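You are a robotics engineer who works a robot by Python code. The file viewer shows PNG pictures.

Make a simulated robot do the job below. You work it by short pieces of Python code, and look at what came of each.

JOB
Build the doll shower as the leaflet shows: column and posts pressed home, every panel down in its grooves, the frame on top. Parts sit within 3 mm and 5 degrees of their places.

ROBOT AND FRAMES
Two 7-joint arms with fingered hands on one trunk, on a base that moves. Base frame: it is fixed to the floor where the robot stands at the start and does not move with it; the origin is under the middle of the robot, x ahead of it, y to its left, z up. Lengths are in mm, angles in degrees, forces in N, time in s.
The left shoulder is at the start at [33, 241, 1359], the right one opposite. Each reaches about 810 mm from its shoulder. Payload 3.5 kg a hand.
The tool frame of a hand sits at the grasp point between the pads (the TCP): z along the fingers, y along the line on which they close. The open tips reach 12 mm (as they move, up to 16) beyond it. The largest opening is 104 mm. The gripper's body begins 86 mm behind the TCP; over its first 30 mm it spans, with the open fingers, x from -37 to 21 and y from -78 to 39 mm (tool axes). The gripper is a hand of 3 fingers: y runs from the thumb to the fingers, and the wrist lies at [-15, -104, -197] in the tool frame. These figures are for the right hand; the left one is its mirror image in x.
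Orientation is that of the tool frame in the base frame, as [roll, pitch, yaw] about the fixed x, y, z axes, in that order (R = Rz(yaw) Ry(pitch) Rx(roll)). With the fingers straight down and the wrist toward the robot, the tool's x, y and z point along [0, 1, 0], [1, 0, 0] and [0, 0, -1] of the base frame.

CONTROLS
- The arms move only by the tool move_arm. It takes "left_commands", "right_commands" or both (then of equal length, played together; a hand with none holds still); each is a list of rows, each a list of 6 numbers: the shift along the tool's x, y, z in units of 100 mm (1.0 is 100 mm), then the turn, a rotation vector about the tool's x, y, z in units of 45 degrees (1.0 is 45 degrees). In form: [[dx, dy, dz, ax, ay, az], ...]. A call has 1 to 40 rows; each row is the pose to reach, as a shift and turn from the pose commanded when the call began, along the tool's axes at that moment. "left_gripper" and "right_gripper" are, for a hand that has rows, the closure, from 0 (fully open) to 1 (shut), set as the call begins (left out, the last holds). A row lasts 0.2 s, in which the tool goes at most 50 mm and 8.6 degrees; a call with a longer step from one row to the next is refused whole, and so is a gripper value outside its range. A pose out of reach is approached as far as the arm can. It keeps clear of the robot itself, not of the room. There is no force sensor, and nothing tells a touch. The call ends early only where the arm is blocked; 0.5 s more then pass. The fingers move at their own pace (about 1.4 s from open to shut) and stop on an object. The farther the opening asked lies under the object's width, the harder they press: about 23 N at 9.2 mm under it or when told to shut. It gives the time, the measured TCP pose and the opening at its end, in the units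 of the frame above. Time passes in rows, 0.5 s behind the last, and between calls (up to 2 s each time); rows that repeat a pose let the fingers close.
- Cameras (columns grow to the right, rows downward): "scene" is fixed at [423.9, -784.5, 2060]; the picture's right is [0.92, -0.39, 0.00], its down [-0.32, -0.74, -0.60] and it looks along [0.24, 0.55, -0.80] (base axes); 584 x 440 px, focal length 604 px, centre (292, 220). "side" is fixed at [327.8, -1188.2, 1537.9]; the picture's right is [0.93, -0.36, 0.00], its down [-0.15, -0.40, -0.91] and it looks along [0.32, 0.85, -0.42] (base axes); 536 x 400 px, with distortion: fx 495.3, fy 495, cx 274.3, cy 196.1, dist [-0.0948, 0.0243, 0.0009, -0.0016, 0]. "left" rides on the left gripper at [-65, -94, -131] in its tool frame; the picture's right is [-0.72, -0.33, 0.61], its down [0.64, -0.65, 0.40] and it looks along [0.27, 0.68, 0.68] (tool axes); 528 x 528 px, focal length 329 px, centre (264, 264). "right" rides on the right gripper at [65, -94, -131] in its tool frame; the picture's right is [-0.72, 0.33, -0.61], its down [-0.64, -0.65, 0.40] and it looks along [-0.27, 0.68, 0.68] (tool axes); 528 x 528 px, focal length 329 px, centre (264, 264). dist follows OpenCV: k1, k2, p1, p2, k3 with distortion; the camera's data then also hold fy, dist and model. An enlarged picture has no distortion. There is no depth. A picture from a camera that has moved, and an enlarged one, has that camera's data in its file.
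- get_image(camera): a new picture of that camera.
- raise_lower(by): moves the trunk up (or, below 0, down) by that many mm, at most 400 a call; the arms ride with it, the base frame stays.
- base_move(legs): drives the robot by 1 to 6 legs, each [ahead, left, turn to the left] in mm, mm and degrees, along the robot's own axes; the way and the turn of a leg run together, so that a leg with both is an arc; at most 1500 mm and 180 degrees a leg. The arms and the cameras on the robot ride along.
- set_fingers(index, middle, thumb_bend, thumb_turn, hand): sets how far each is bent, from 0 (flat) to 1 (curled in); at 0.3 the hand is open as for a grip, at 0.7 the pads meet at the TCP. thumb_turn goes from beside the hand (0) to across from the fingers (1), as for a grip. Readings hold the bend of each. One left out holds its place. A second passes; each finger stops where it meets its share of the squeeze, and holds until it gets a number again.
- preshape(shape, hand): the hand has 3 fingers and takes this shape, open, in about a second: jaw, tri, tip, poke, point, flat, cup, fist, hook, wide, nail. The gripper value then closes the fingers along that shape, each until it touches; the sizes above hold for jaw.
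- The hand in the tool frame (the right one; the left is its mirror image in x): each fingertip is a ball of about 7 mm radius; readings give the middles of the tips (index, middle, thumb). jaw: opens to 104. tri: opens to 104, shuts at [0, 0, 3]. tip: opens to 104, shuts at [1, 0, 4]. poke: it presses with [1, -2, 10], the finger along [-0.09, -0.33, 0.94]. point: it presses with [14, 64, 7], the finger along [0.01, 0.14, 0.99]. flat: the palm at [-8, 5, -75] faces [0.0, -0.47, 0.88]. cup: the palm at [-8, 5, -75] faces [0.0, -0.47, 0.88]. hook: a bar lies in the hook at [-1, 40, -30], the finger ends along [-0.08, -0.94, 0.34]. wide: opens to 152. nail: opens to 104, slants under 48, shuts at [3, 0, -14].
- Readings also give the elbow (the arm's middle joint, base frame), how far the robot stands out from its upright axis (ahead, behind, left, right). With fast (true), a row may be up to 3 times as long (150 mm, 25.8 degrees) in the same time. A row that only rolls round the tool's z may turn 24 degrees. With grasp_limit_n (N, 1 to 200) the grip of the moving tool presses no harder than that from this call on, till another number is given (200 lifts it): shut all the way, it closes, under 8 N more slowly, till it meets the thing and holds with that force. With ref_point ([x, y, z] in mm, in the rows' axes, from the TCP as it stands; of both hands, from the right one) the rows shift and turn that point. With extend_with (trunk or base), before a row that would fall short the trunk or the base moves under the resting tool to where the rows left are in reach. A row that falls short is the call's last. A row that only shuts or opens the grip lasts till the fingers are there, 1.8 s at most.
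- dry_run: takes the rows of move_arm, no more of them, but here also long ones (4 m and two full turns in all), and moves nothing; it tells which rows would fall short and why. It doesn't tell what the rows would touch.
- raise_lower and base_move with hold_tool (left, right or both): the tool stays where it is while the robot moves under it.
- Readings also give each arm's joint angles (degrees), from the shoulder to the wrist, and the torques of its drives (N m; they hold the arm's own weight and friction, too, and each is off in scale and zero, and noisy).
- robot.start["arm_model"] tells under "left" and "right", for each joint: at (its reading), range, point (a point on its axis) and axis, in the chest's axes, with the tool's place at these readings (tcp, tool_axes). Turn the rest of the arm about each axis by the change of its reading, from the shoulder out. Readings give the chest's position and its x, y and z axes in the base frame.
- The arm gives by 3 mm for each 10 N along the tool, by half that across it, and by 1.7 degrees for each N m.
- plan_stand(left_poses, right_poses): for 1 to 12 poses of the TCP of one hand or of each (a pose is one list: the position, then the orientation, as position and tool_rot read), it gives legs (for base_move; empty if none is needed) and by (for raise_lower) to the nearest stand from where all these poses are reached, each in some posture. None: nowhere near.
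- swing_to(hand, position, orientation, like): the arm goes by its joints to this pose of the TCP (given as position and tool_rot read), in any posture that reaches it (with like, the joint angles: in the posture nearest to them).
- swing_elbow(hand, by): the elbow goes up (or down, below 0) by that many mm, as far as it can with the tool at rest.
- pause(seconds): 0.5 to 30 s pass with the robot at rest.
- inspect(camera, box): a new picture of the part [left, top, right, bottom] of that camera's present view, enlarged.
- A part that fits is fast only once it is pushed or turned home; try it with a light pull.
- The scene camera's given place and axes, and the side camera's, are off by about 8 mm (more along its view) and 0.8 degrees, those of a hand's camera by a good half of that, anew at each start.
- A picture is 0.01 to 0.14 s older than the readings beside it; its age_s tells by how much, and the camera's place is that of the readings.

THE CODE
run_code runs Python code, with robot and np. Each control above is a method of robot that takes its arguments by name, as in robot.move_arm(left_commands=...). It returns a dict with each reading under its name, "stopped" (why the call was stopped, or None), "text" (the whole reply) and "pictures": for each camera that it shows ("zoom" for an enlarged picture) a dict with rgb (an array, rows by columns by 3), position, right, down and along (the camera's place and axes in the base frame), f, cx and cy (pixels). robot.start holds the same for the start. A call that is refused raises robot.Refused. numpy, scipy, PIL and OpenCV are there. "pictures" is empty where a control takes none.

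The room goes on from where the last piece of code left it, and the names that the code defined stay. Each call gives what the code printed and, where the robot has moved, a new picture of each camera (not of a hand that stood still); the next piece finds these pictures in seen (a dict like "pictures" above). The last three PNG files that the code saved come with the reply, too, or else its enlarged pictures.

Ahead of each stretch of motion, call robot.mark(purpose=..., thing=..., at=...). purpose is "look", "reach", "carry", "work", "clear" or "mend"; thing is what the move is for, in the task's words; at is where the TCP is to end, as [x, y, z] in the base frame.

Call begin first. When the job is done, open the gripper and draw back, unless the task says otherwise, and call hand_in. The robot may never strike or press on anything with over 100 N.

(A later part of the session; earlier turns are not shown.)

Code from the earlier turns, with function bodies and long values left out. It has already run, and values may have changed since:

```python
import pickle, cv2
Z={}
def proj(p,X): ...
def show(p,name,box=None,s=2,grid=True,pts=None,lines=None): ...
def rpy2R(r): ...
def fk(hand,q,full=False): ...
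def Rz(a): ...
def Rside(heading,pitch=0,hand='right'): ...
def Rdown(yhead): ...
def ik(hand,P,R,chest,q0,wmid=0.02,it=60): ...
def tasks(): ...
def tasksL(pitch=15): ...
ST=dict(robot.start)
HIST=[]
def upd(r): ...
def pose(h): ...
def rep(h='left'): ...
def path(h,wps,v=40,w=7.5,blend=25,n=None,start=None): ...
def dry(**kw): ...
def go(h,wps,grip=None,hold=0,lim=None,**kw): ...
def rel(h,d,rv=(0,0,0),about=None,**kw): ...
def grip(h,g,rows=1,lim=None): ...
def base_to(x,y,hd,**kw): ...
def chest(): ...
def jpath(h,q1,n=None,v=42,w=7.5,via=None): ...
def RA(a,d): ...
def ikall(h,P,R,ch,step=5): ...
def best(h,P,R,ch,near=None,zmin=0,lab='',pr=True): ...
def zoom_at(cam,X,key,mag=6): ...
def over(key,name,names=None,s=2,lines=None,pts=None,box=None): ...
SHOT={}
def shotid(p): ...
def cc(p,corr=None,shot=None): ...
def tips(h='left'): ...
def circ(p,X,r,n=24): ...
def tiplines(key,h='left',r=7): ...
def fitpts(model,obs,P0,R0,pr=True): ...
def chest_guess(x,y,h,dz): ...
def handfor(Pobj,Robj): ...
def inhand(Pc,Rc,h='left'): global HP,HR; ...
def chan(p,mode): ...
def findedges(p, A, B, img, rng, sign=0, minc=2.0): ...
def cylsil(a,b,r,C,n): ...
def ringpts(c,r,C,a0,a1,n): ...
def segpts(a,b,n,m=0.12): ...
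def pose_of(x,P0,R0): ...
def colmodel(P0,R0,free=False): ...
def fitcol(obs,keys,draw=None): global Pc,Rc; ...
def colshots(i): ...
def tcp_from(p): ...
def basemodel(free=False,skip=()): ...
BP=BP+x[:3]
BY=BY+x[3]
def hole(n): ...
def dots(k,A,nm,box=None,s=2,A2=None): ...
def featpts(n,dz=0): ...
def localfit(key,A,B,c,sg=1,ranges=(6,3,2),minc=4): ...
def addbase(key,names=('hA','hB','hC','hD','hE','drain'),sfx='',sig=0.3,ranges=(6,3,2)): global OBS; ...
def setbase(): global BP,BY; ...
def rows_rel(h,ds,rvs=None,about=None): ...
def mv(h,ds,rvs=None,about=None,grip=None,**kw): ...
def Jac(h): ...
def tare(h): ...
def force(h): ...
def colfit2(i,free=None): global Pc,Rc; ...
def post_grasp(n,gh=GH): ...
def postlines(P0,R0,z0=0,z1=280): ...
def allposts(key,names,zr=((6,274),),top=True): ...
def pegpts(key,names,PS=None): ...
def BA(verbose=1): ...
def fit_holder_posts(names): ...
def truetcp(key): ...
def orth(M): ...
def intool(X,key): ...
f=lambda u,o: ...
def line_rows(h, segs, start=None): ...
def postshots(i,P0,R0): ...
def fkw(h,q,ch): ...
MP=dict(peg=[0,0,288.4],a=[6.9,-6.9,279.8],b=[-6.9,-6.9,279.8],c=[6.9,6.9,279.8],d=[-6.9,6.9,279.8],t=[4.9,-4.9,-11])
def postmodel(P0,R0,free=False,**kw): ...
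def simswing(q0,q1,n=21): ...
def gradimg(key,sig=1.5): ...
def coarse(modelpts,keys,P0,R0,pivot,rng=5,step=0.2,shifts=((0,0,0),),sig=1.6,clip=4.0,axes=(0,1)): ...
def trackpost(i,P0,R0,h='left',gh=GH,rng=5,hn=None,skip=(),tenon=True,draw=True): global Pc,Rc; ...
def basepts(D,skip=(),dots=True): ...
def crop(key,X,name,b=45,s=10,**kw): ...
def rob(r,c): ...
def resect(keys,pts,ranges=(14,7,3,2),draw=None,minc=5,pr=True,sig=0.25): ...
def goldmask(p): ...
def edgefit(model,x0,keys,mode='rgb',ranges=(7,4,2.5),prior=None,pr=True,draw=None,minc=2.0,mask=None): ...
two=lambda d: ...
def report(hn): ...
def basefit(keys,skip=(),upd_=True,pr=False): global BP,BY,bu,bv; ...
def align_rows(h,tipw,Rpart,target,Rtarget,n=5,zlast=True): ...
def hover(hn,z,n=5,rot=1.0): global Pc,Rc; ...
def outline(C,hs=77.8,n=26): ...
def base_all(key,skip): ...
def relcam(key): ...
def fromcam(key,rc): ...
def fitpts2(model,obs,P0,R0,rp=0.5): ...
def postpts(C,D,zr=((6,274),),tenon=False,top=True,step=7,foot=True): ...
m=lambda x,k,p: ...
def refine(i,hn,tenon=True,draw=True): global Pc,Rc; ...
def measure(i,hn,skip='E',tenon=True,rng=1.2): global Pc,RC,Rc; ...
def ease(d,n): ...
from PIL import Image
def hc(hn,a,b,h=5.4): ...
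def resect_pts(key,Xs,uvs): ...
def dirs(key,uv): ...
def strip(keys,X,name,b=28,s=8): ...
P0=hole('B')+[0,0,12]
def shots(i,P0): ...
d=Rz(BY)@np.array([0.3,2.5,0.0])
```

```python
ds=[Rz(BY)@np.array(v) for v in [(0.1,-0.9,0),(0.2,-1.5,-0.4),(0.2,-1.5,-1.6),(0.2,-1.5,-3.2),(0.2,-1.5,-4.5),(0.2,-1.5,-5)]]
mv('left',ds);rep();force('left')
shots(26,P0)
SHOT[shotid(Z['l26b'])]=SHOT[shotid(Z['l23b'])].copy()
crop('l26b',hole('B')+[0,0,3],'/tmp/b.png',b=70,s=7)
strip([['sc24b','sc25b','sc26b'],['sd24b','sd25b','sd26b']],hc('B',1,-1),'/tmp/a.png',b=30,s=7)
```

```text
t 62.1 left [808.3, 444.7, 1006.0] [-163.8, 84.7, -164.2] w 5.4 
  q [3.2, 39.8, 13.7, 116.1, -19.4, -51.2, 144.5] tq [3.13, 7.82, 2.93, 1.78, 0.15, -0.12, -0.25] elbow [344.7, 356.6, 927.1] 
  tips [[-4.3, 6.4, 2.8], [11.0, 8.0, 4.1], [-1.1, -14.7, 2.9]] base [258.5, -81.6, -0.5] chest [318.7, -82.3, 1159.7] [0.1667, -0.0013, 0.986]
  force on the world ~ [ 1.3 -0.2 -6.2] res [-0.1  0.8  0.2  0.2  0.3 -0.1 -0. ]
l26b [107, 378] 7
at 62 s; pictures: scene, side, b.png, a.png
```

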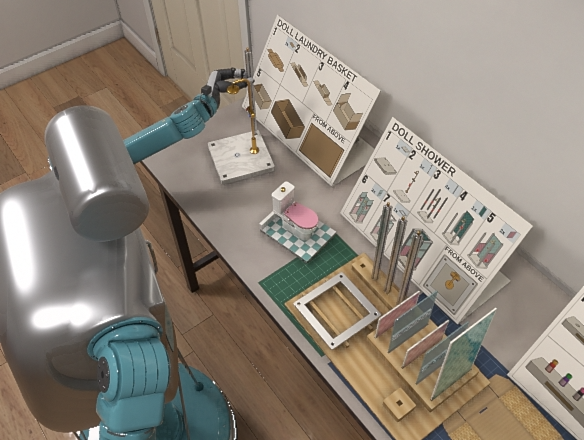

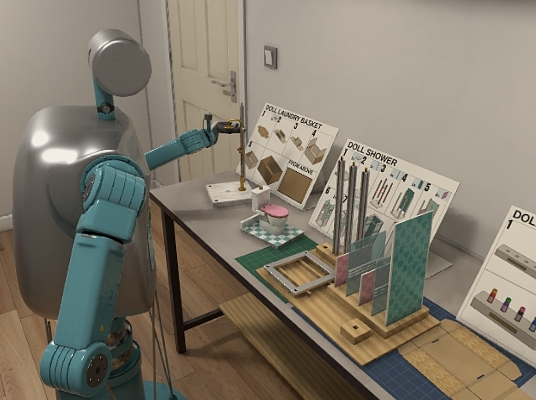

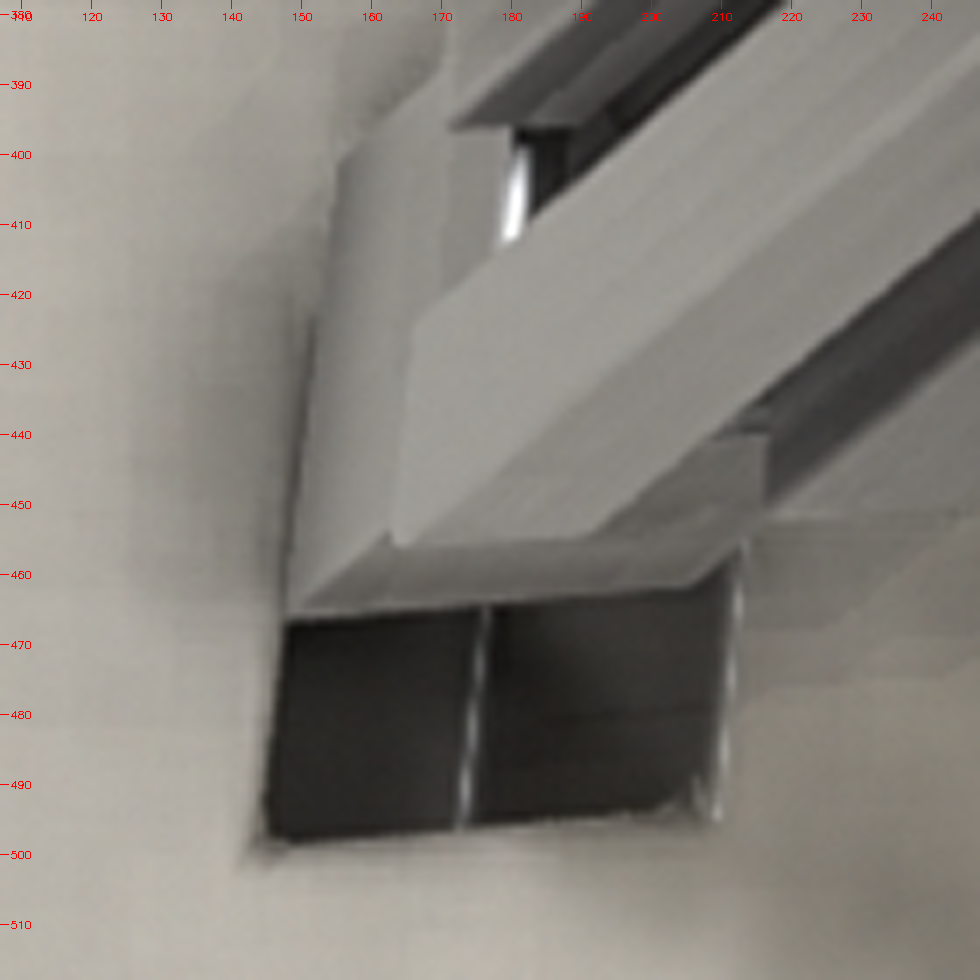

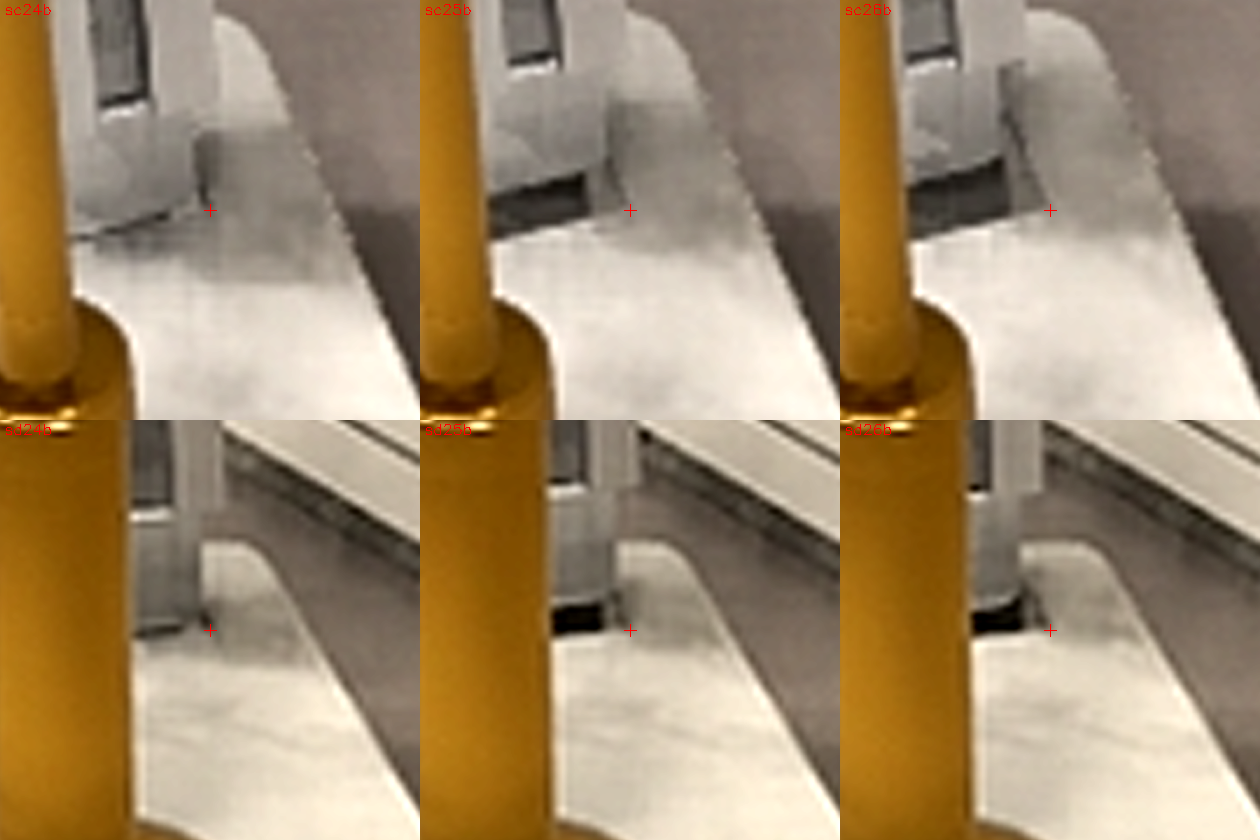

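```python
def tiltof(h):
    R=rpy2R(h['left_tool_rot']);M=Rz(-BY)@R;x=-M[:,0];return np.degrees([x[0],x[1]]).round(2),np.degrees(np.arctan2(M[1,2],M[0,2])).round(2)
for h in HIST[-7:]: print(h['clock'],h['left_position'],tiltof(h),h['left_joint angles'],h['left_fingertips'])
print('tenon corner in cam 24',dirs('l24b',(149.3,488.3)),'25',dirs('l25b',(160.5,488)),'26',dirs('l26b',(147.8,466.5)))
print('hole corner in cam 22',dirs('l22b',(159.5,468.3)),'23',dirs('l23b',(140.5,474.6)),'24',dirs('l24b',(143.5,482.3)),'25',dirs('l25b',(149,508.5)),'26',dirs('l26b',(144.5,498.5)))
strip([['sc23','sc24','sc25','sc26'],['sd23','sd24','sd25','sd26']],hole('B')+[0,0,295],'/tmp/a.png',b=25,s=7)
L=[cv2.resize(Z[k]['rgb'],None,fx=1,fy=1) for k in ['l22','l23','l24','l25','l26']]
Image.fromarray(np.hstack([l[60:330,250:528] for l in L])).save('/tmp/b.png')
```

```text
55.2 [807.7, 439.8, 1010.9] (array([4.79, 0.24]), np.float64(2.34)) [2.2, 40.9, 13.7, 116.9, -19.8, -50.2, 144.9] [[-5.2, 6.2, 3.9], [11.0, 8.0, 4.1], [0.7, -14.7, 3.0]]
56.4 [806.8, 441.7, 1007.6] (array([5.29, 2.1 ]), np.float64(3.46)) [3.4, 40.3, 13.2, 116.6, -19.1, -52.3, 144.6] [[-5.2, 6.2, 3.9], [11.0, 8.0, 4.1], [0.7, -14.7, 3.0]]
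57.3 [809.0, 439.5, 1008.1] (array([5.29, 2.1 ]), np.float64(3.46)) [3.6, 40.1, 12.9, 116.8, -19.3, -52.5, 144.5] [[-5.2, 6.2, 3.9], [11.0, 8.0, 4.1], [0.7, -14.7, 3.0]]
58.4 [808.4, 440.3, 1007.4] (array([5.18, 2.1 ]), np.float64(3.56)) [3.3, 40.0, 13.2, 116.6, -19.4, -52.1, 144.6] [[-5.4, 5.5, 3.4], [11.0, 8.0, 4.1], [-1.1, -14.7, 2.9]]
59.6 [806.6, 441.8, 1008.1] (array([5.29, 2.1 ]), np.float64(3.46)) [3.1, 40.3, 13.5, 116.8, -18.9, -52.2, 144.4] [[-5.4, 5.5, 3.4], [11.0, 8.0, 4.1], [-1.1, -14.7, 2.9]]
60.4 [807.4, 445.4, 1008.7] (array([5.29, 2.1 ]), np.float64(3.46)) [3.1, 40.6, 13.9, 116.3, -18.4, -51.8, 144.4] [[-5.4, 5.5, 3.4], [11.0, 8.0, 4.1], [-1.1, -14.7, 2.9]]
62.1 [808.3, 444.7, 1006.0] (array([4.98, 1.79]), np.float64(3.48)) [3.2, 39.8, 13.7, 116.1, -19.4, -51.2, 144.5] [[-4.3, 6.4, 2.8], [11.0, 8.0, 4.1], [-1.1, -14.7, 2.9]]
tenon corner in cam 24 [-144.93  193.12] 25 [-145.09  193.07] 26 [-146.74  188.98]
hole corner in cam 22 [-147.56  189.32] 23 [-146.61  190.52] 24 [-146.04  191.98] 25 [-147.27  196.96] 26 [-147.37  195.06]
at 62 s; pictures: a.png, b.png
```

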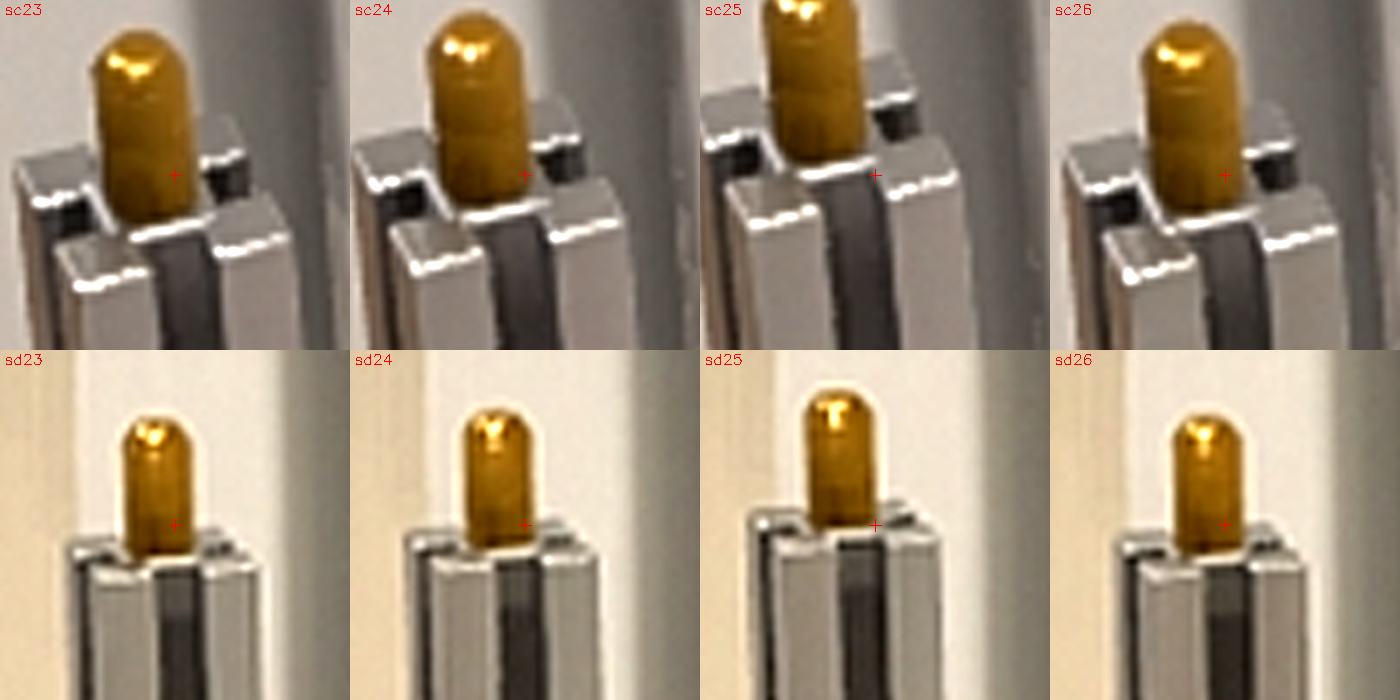

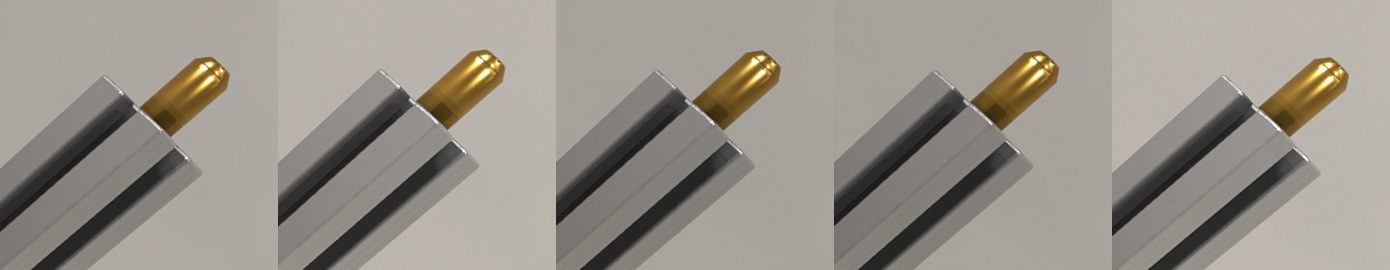

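```python
print([k for k in Z if k[:2] in('sd','sc') and any(t in k for t in ('18','19','20'))])
L=[]
for k in ['sd18b','sd19b','sc18b','sc19b']:
    if k in Z: L.append(Z[k]['rgb'][:400,:536])
Image.fromarray(np.vstack([np.hstack(L[:2]),np.hstack(L[2:4])])).save('/tmp/a.png')
strip([['sd26b','sc26b']],hc('B',0,0)+[0,0,4],'/tmp/b.png',b=25,s=14)
```

```text
['sc18b', 'sd18b', 'sc18', 'sd18', 'sc19b', 'sd19b', 'sc19', 'sd19', 'sc19c', 'sd19c', 'sc20b', 'sd20b', 'sc20', 'sd20', 'sc20c', 'sd20c']
at 62 s; pictures: a.png, b.png
```

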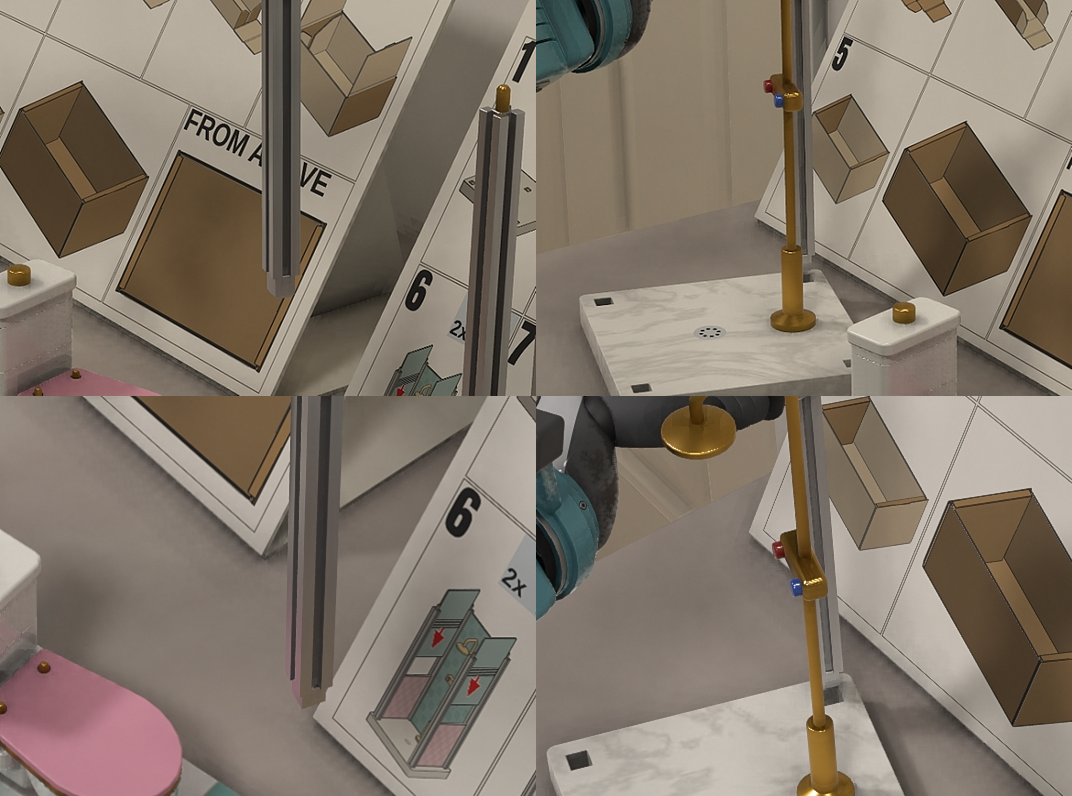

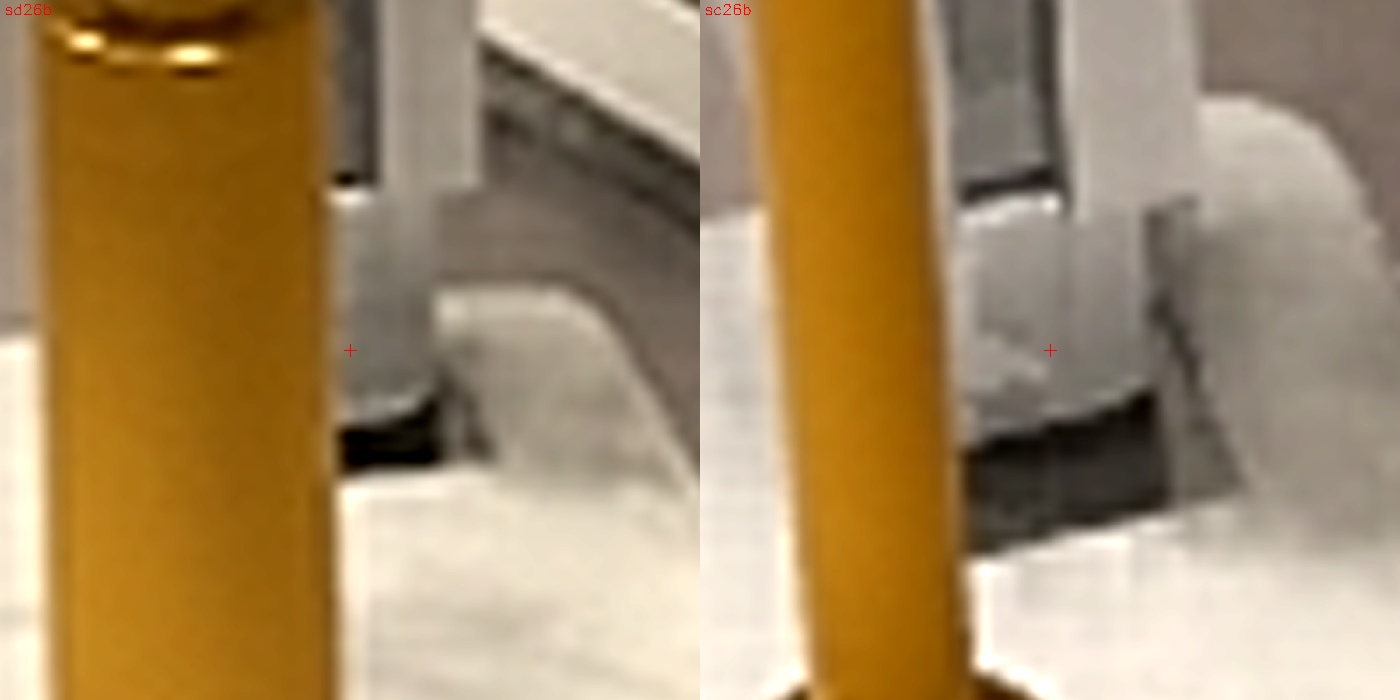

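```python
c=show(Z['sd18b'],None,box=[255,255,310,310],s=16);c=np.clip((c.astype(float)-50)*2.0,0,255).astype(np.uint8);Image.fromarray(c).save('/tmp/a.png')
p=cc(Z['sd18b']);print(np.linalg.norm(np.array([850,-20,960])-p['position'])/p['f'])
```

```text
0.4764897319436163
at 62 s; pictures: a.png
```

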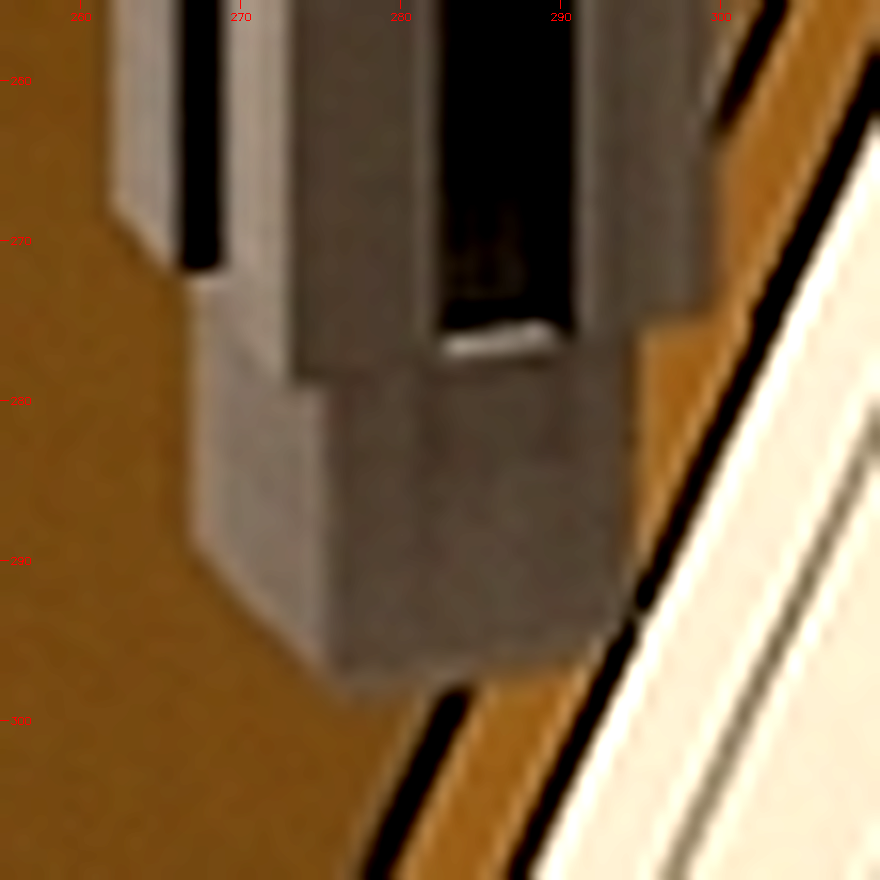

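```python
robot.mark(purpose='mend',thing='post',at=[809,441,1009])
ds=[Rz(BY)@np.array(v) for v in [(0,0,2.5),(0,0,5.5),(0.3,-1.0,7),(0.8,-2.8,7),(1.0,-3.6,6.2),(1.0,-3.6,5.2)]]
mv('left',ds);rep();force('left')
def look(i,hn,prev,b=70,s=7):
    shots(i,hole(hn)+[0,0,12])
    SHOT[shotid(Z[f'l{i}b'])]=SHOT[shotid(Z[f'l{prev}b'])].copy()
    crop(f'l{i}b',hole(hn)+[0,0,3],'/tmp/b.png',b=b,s=s)
    strip([[f'sc{j}b' for j in (i-2,i-1,i) if f'sc{j}b' in Z],[f'sd{j}b' for j in (i-2,i-1,i) if f'sc{j}b' in Z]],hc(hn,1,-1),'/tmp/a.png',b=30,s=7)
look(27,'B',23)
```

```text
t 63.5 left [807.9, 438.0, 1008.3] [-160.8, 84.0, -161.0] w 5.4 
  q [3.7, 39.7, 13.4, 117.1, -18.6, -52.7, 143.7] tq [5.3, 8.64, 4.92, 3.99, -1.16, 0.7, 0.05] elbow [341.9, 356.9, 925.1] 
  tips [[-4.3, 6.4, 2.8], [11.0, 8.0, 4.1], [1.1, -15.3, 3.1]] base [258.5, -81.6, -0.5] chest [319.1, -81.9, 1159.6] [0.1672, -0.001, 0.9859]
  force on the world ~ [-2.1 -0.9  0.1] res [-0.4 -0.  -0.  -0.1 -0.1  0.1  0.1]
l27b [110, 348] 7
at 64 s; pictures: scene, left, side, b.png, a.png
```

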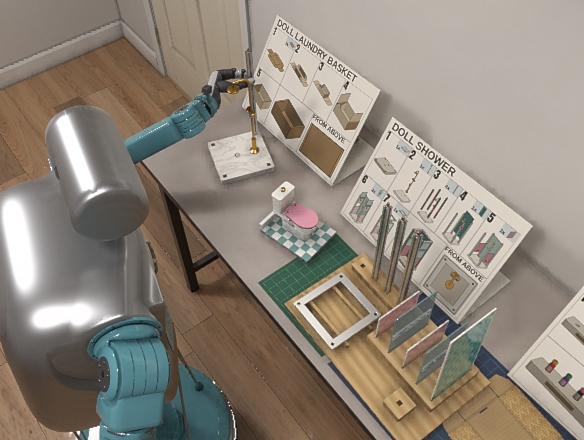

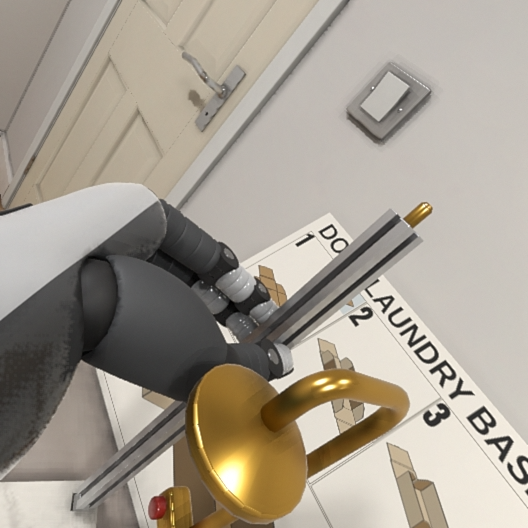

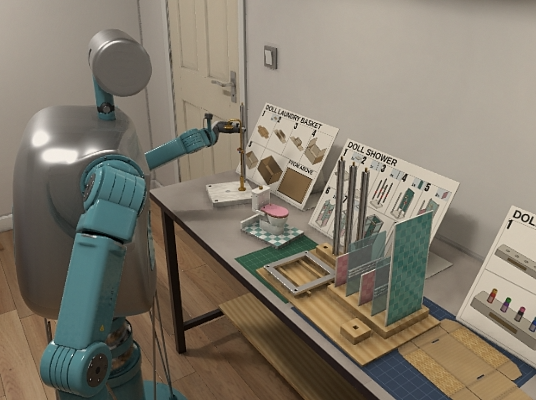

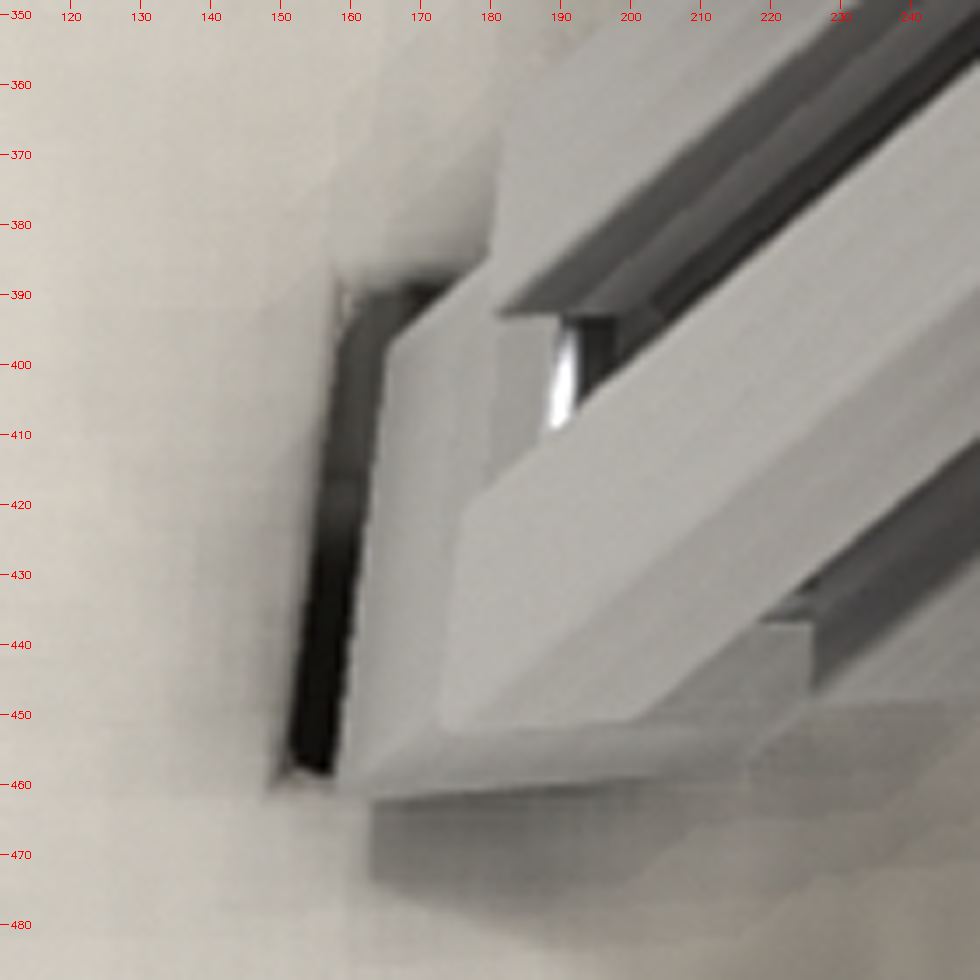

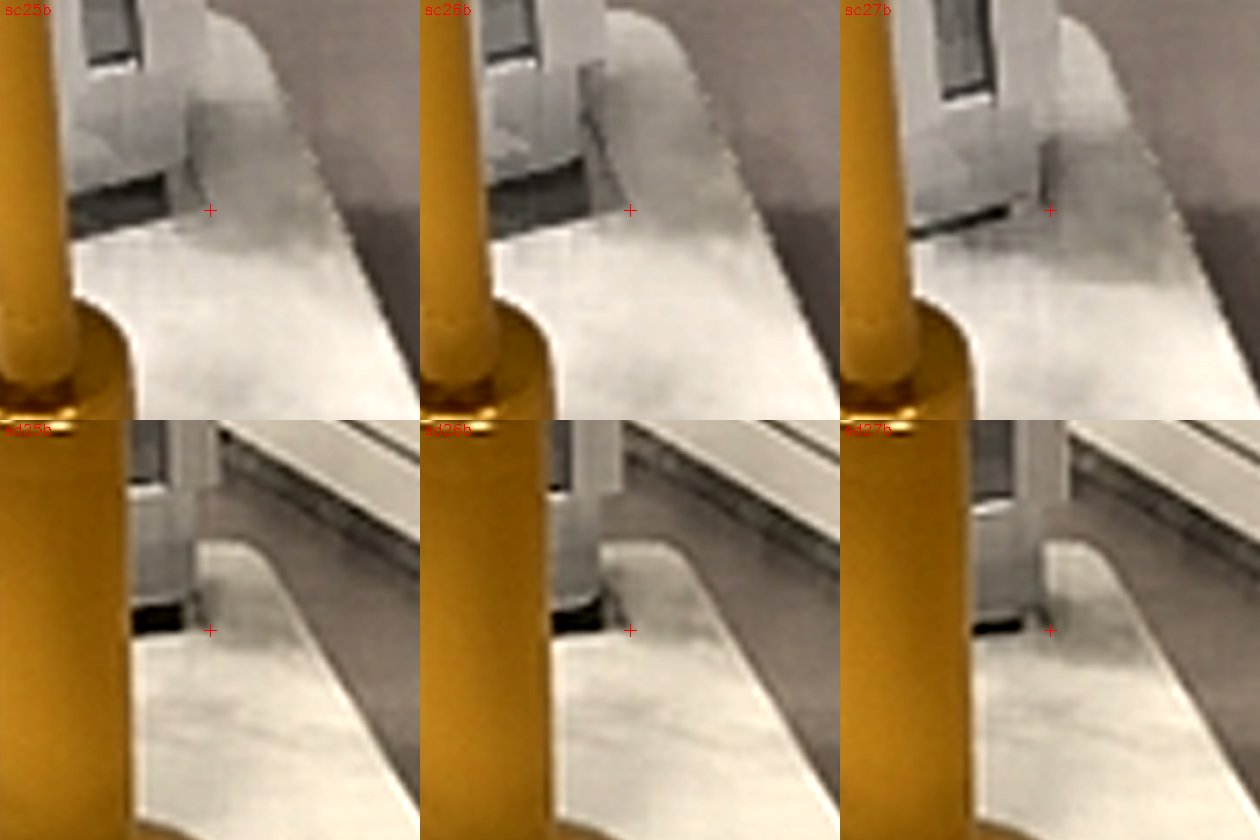

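```python
print('tenon in cam 27',dirs('l27b',(157.3,463)),'hole',dirs('l27b',(150.3,459.3)))
print(ST.keys())
print(robot.start['text'][:3000] if 'text' in robot.start else None)
for h in HIST[-9:]: print(h['clock'],h['left_position'],tiltof(h),h['left_joint angles'],h['left_elbow'],h['chest position'])
```

```text
tenon in cam 27 [-145.69  188.32] hole [-147.02  187.61]
dict_keys(['stopped', 'text', 'clock', 'left_position', 'left_tool_rot', 'left_gripper_width', 'left_shape', 'left_bend', 'left_fingertips', 'left_joint angles', 'left_joint torques', 'left_elbow', 'right_position', 'right_tool_rot', 'right_gripper_width', 'right_shape', 'right_bend', 'right_fingertips', 'right_joint angles', 'right_joint torques', 'right_elbow', 'trunk travel left (down, up)', 'robot x, y, heading', 'stands out', 'chest position', 'chest axes', 'pictures', 'arm_model', "left joints allow a turn about the tool's z of", "right joints allow a turn about the tool's z of"])
clock: 0.0
left_position: [368.4, 176.8, 1092.5]
left_tool_rot: [-179.8, 0.0, 90.0]
left_gripper_width: 103.7
left_shape: jaw
left_bend: [0.3, 0.3, 0.3, 0.97]
left_fingertips: [[-6.3, 58.2, 2.9], [10.7, 58.8, 4.4], [-0.1, -58.8, 1.9]]
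left_joint angles: [11.7, 6.8, -15.4, 141.5, -1.4, -113.3, 16.2]
left_joint torques: [6.48, -0.23, 0.88, 3.31, -0.19, 0.6, 0.06]
left_elbow: [113.4, 268.9, 1069.0]
right_position: [416.5, -211.0, 1144.2]
right_tool_rot: [-180.0, 0.0, 89.9]
right_gripper_width: 103.5
right_shape: jaw
right_bend: [0.3, 0.3, 0.3, 0.97]
right_fingertips: [[6.1, 58.4, 3.5], [-10.5, 59.2, 4.1], [0.0, -58.7, 2.0]]
right_joint angles: [54.4, 52.8, -51.1, 134.1, -136.3, 95.5, -116.4]
right_joint torques: [8.46, 4.46, 5.29, 1.81, -0.45, -0.35, -0.05]
right_elbow: [202.4, -465.2, 1250.1]
trunk travel left (down, up): [-454.0, 300.0]
robot x, y, heading: [1.0, 3.0, 0.3]
stands out: [493.0, 240.0, 328.0, 540.0]
chest position: [13.3, -0.6, 1360.8]
chest axes: [[0.9993, 0.0, -0.0374], [0.0, 1.0, 0.0], [0.0374, 0.0, 0.9993]]
49.1 [850.3, -19.7, 1163.9] (array([-1.48, -4.77]), np.float64(-84.58)) [100.5, 52.3, -90.3, 104.2, 74.5, -3.0, 101.8] [547.3, 378.5, 1161.3] [318.9, -81.9, 1159.8]
55.2 [807.7, 439.8, 1010.9] (array([4.79, 0.24]), np.float64(2.34)) [2.2, 40.9, 13.7, 116.9, -19.8, -50.2, 144.9] [338.3, 362.0, 931.4] [319.2, -81.9, 1159.6]
56.4 [806.8, 441.7, 1007.6] (array([5.29, 2.1 ]), np.float64(3.46)) [3.4, 40.3, 13.2, 116.6, -19.1, -52.3, 144.6] [346.6, 358.7, 928.8] [319.2, -81.9, 1159.6]
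57.3 [809.0, 439.5, 1008.1] (array([5.29, 2.1 ]), np.float64(3.46)) [3.6, 40.1, 12.9, 116.8, -19.3, -52.5, 144.5] [346.2, 357.2, 927.7] [319.2, -81.9, 1159.6]
58.4 [808.4, 440.3, 1007.4] (array([5.18, 2.1 ]), np.float64(3.56)) [3.3, 40.0, 13.2, 116.6, -19.4, -52.1, 144.6] [346.2, 358.9, 929.7] [318.9, -82.1, 1159.7]
59.6 [806.6, 441.8, 1008.1] (array([5.29, 2.1 ]), np.float64(3.46)) [3.1, 40.3, 13.5, 116.8, -18.9, -52.2, 144.4] [344.9, 356.2, 929.8] [319.1, -81.9, 1159.6]
60.4 [807.4, 445.4, 1008.7] (array([5.29, 2.1 ]), np.float64(3.46)) [3.1, 40.6, 13.9, 116.3, -18.4, -51.8, 144.4] [340.9, 360.7, 930.7] [319.1, -81.9, 1159.6]
62.1 [808.3, 444.7, 1006.0] (array([4.98, 1.79]), np.float64(3.48)) [3.2, 39.8, 13.7, 116.1, -19.4, -51.2, 144.5] [344.7, 356.6, 927.1] [318.7, -82.3, 1159.7]
63.5 [807.9, 438.0, 1008.3] (array([5.52, 2.33]), np.float64(3.64)) [3.7, 39.7, 13.4, 117.1, -18.6, -52.7, 143.7] [341.9, 356.9, 925.1] [319.1, -81.9, 1159.6]
at 64 s; pictures: none, as the robot has not moved
```

```python
robot.mark(purpose='carry',thing='post',at=[808,440,1006])
ds=[Rz(BY)@np.array(v) for v in [(0.2,0.8,-0.5),(0.3,1.2,-1.1),(0.3,1.2,-1.6)]]
mv('left',ds);rep();force('left')
look(28,'B',23)
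```

```text
t 64.4 left [807.6, 442.0, 1007.2] [-160.8, 84.0, -161.1] w 5.4 
  q [3.6, 39.6, 13.5, 116.6, -18.7, -52.2, 143.8] tq [6.16, 8.65, 4.7, 3.79, -1.13, 0.65, 0.01] elbow [341.9, 356.9, 925.1] 
  tips [[-4.3, 6.4, 2.8], [11.0, 8.0, 4.1], [1.1, -15.3, 3.1]] base [258.5, -81.6, -0.5] chest [319.2, -81.9, 1159.6] [0.1672, -0.001, 0.9859]
  force on the world ~ [ 0.4 -0.1  0.1] res [ 0.1 -0.1 -0.2 -0.  -0.1 -0.   0. ]
l28b [111, 355] 7
at 64 s; pictures: scene, side, b.png, a.png
```

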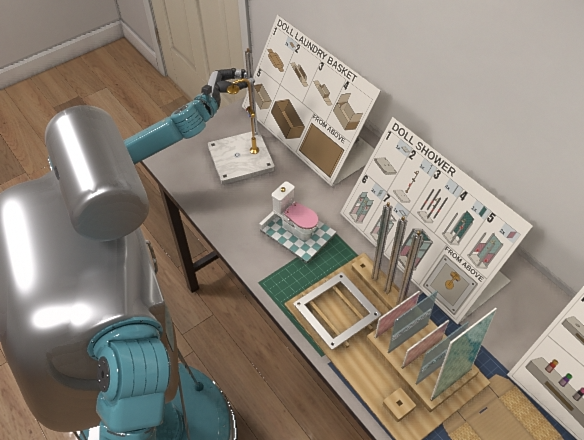

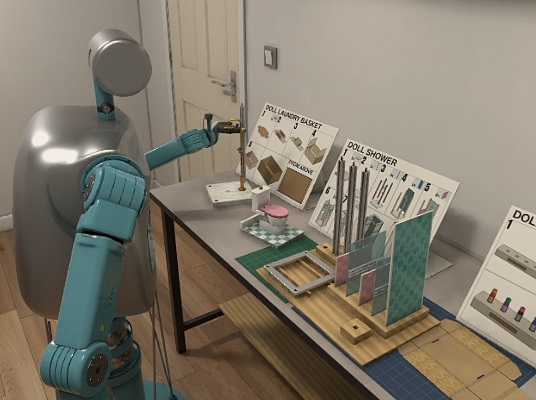

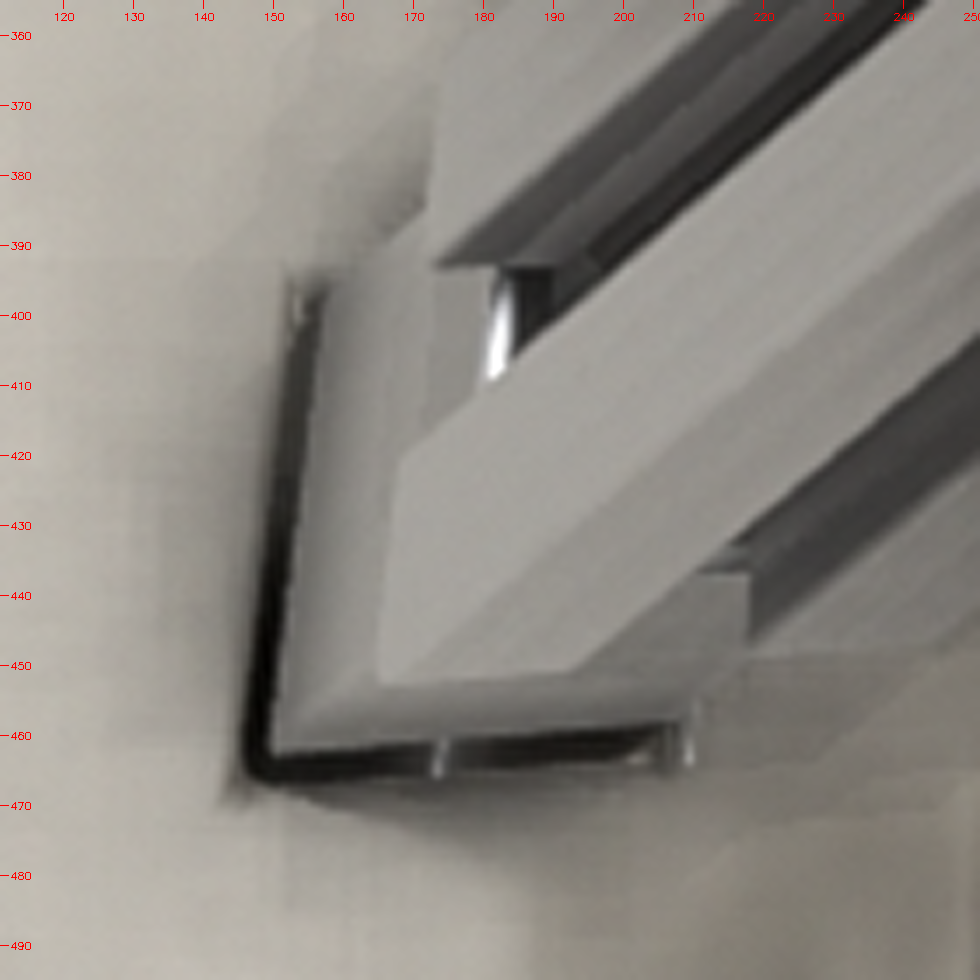

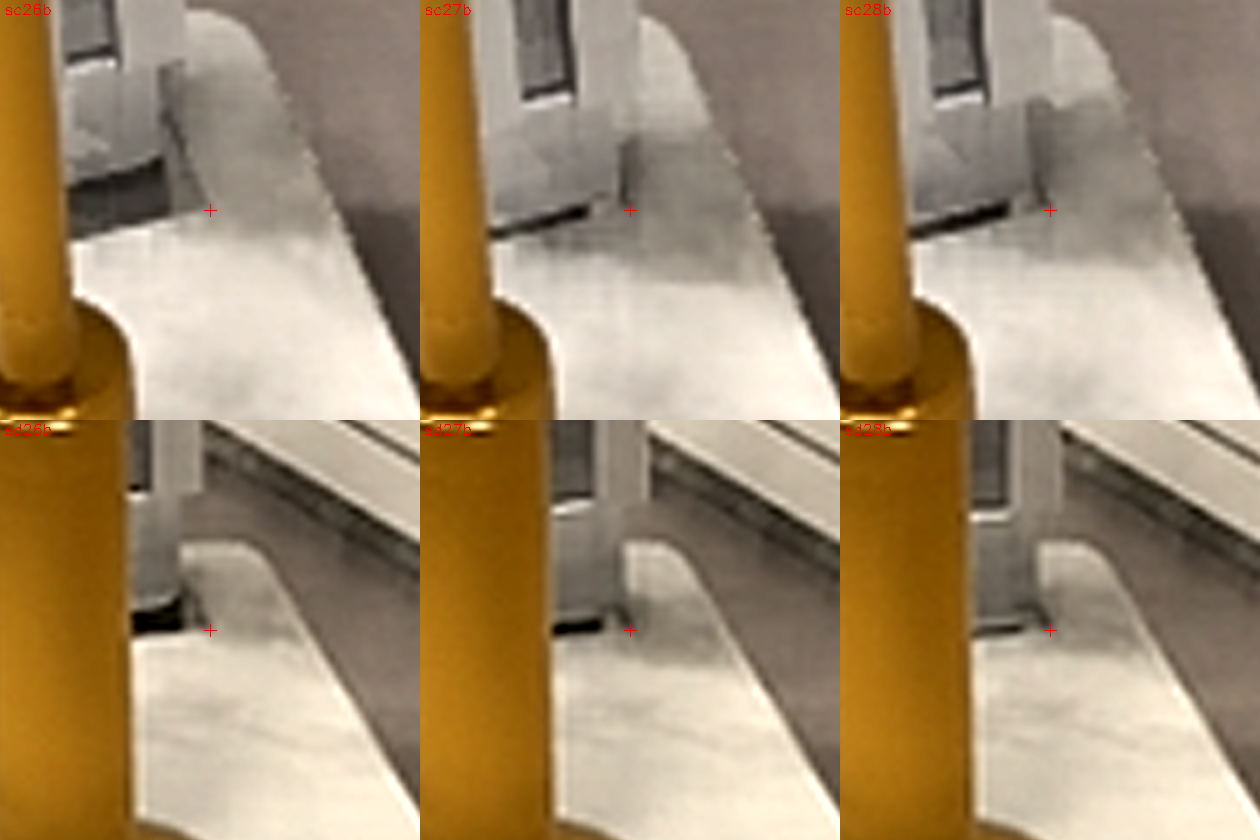

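```python
mv('left',[[0,0,-z] for z in (1,2.5,4.5,6.5,8)]);rep();force('left')
look(29,'B',23)
```

```text
t 65.7 left [808.5, 441.5, 999.4] [-158.7, 84.0, -159.0] w 5.4 
  q [3.0, 39.3, 13.1, 115.8, -20.0, -51.1, 145.0] tq [5.26, 8.6, 5.17, 4.14, -1.13, 0.68, 0.03] elbow [344.6, 355.1, 925.3] 
  tips [[-4.3, 6.4, 2.8], [11.0, 8.0, 4.1], [1.1, -15.3, 3.1]] base [258.5, -81.6, -0.5] chest [319.3, -81.9, 1159.4] [0.1675, -0.001, 0.9859]
  force on the world ~ [-3.1 -1.1  0.4] res [-0.4 -0.   0.1 -0.1 -0.1  0.1  0. ]
l29b [110, 341] 7
at 66 s; pictures: scene, left, side, b.png, a.png
```

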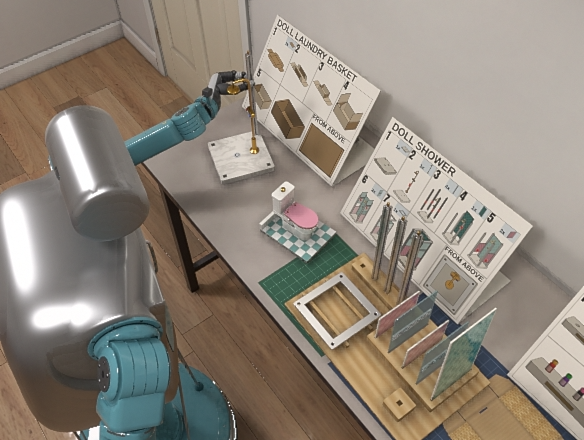

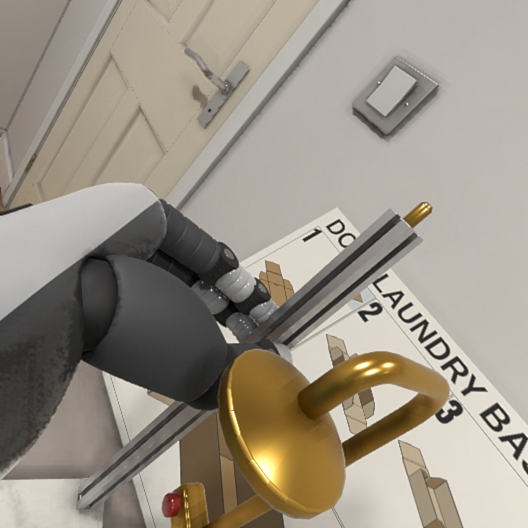

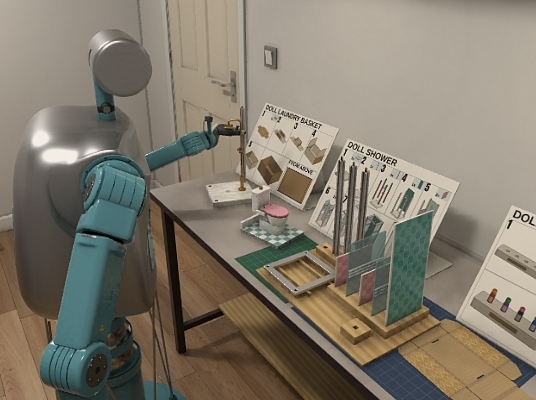

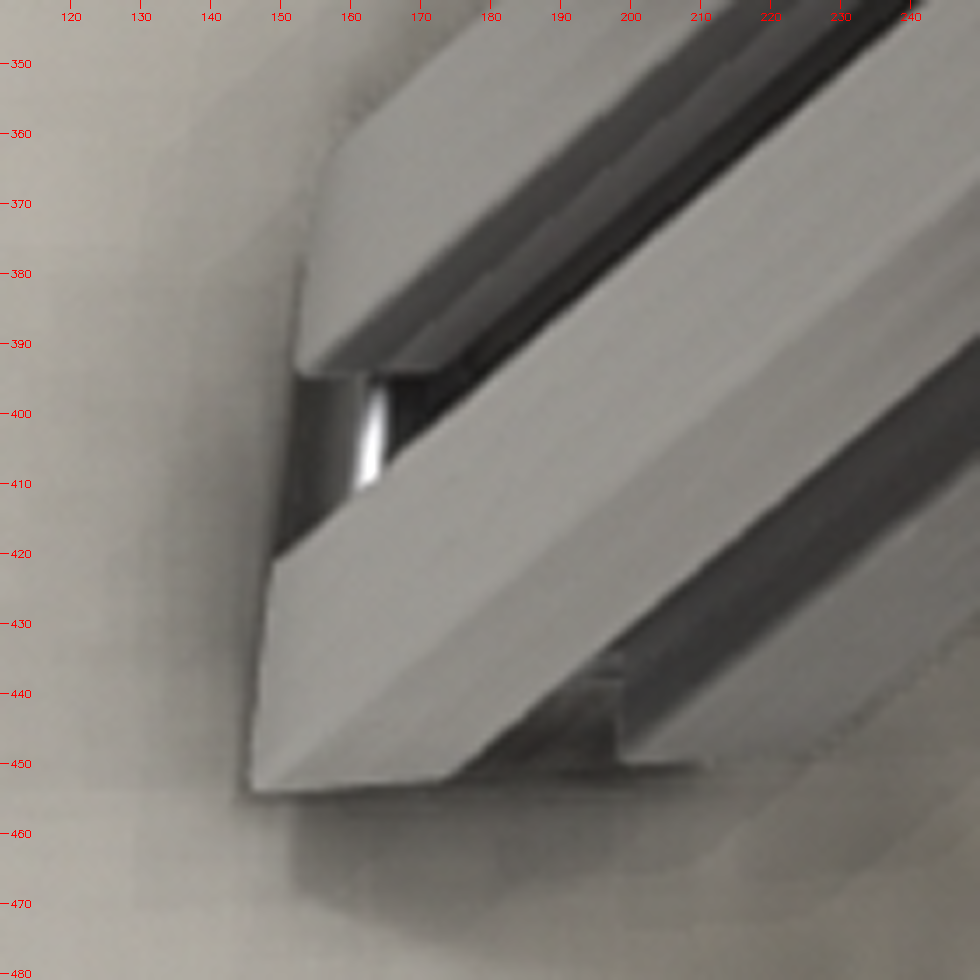

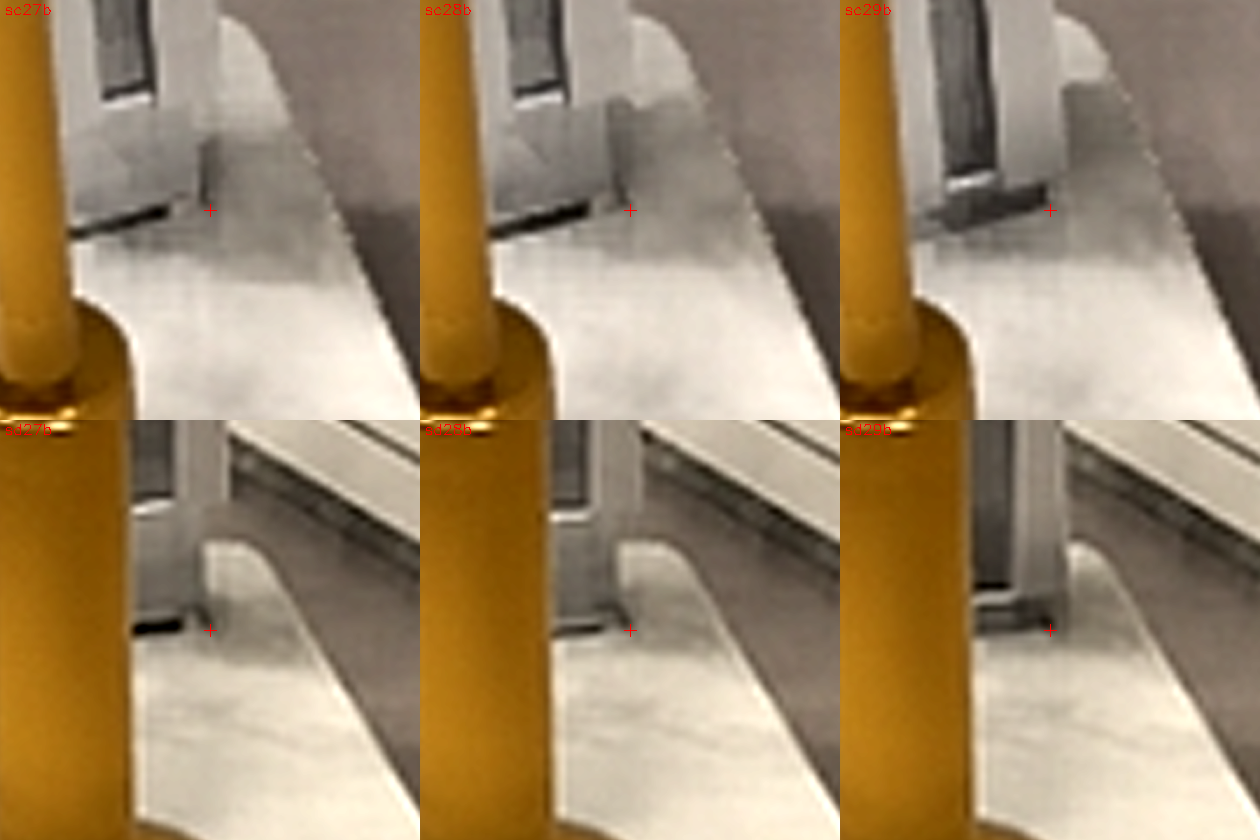

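```python
DT=[4.88,10.5]
strip([['sc28','sc29'],['sd28','sd29']],hole('B')+[0,0,283],'/tmp/a.png',b=30,s=7)
pts=[hole('B')+Rz(BY)@np.array(MP[k])+[0,0,3.4] for k in ['peg','a','b','c','d']]
over('sc29','/tmp/b.png',pts=pts,s=8,box=[*(proj(cc(Z['sc29']),pts[0])[0]-[40,30]),*(proj(cc(Z['sc29']),pts[0])[0]+[40,60])])
over('sd29','/tmp/c.png',pts=pts,s=8,box=[*(proj(cc(Z['sd29']),pts[0])[0]-[40,30]),*(proj(cc(Z['sd29']),pts[0])[0]+[40,60])])
```

```text
at 66 s; pictures: a.png, b.png, c.png
```

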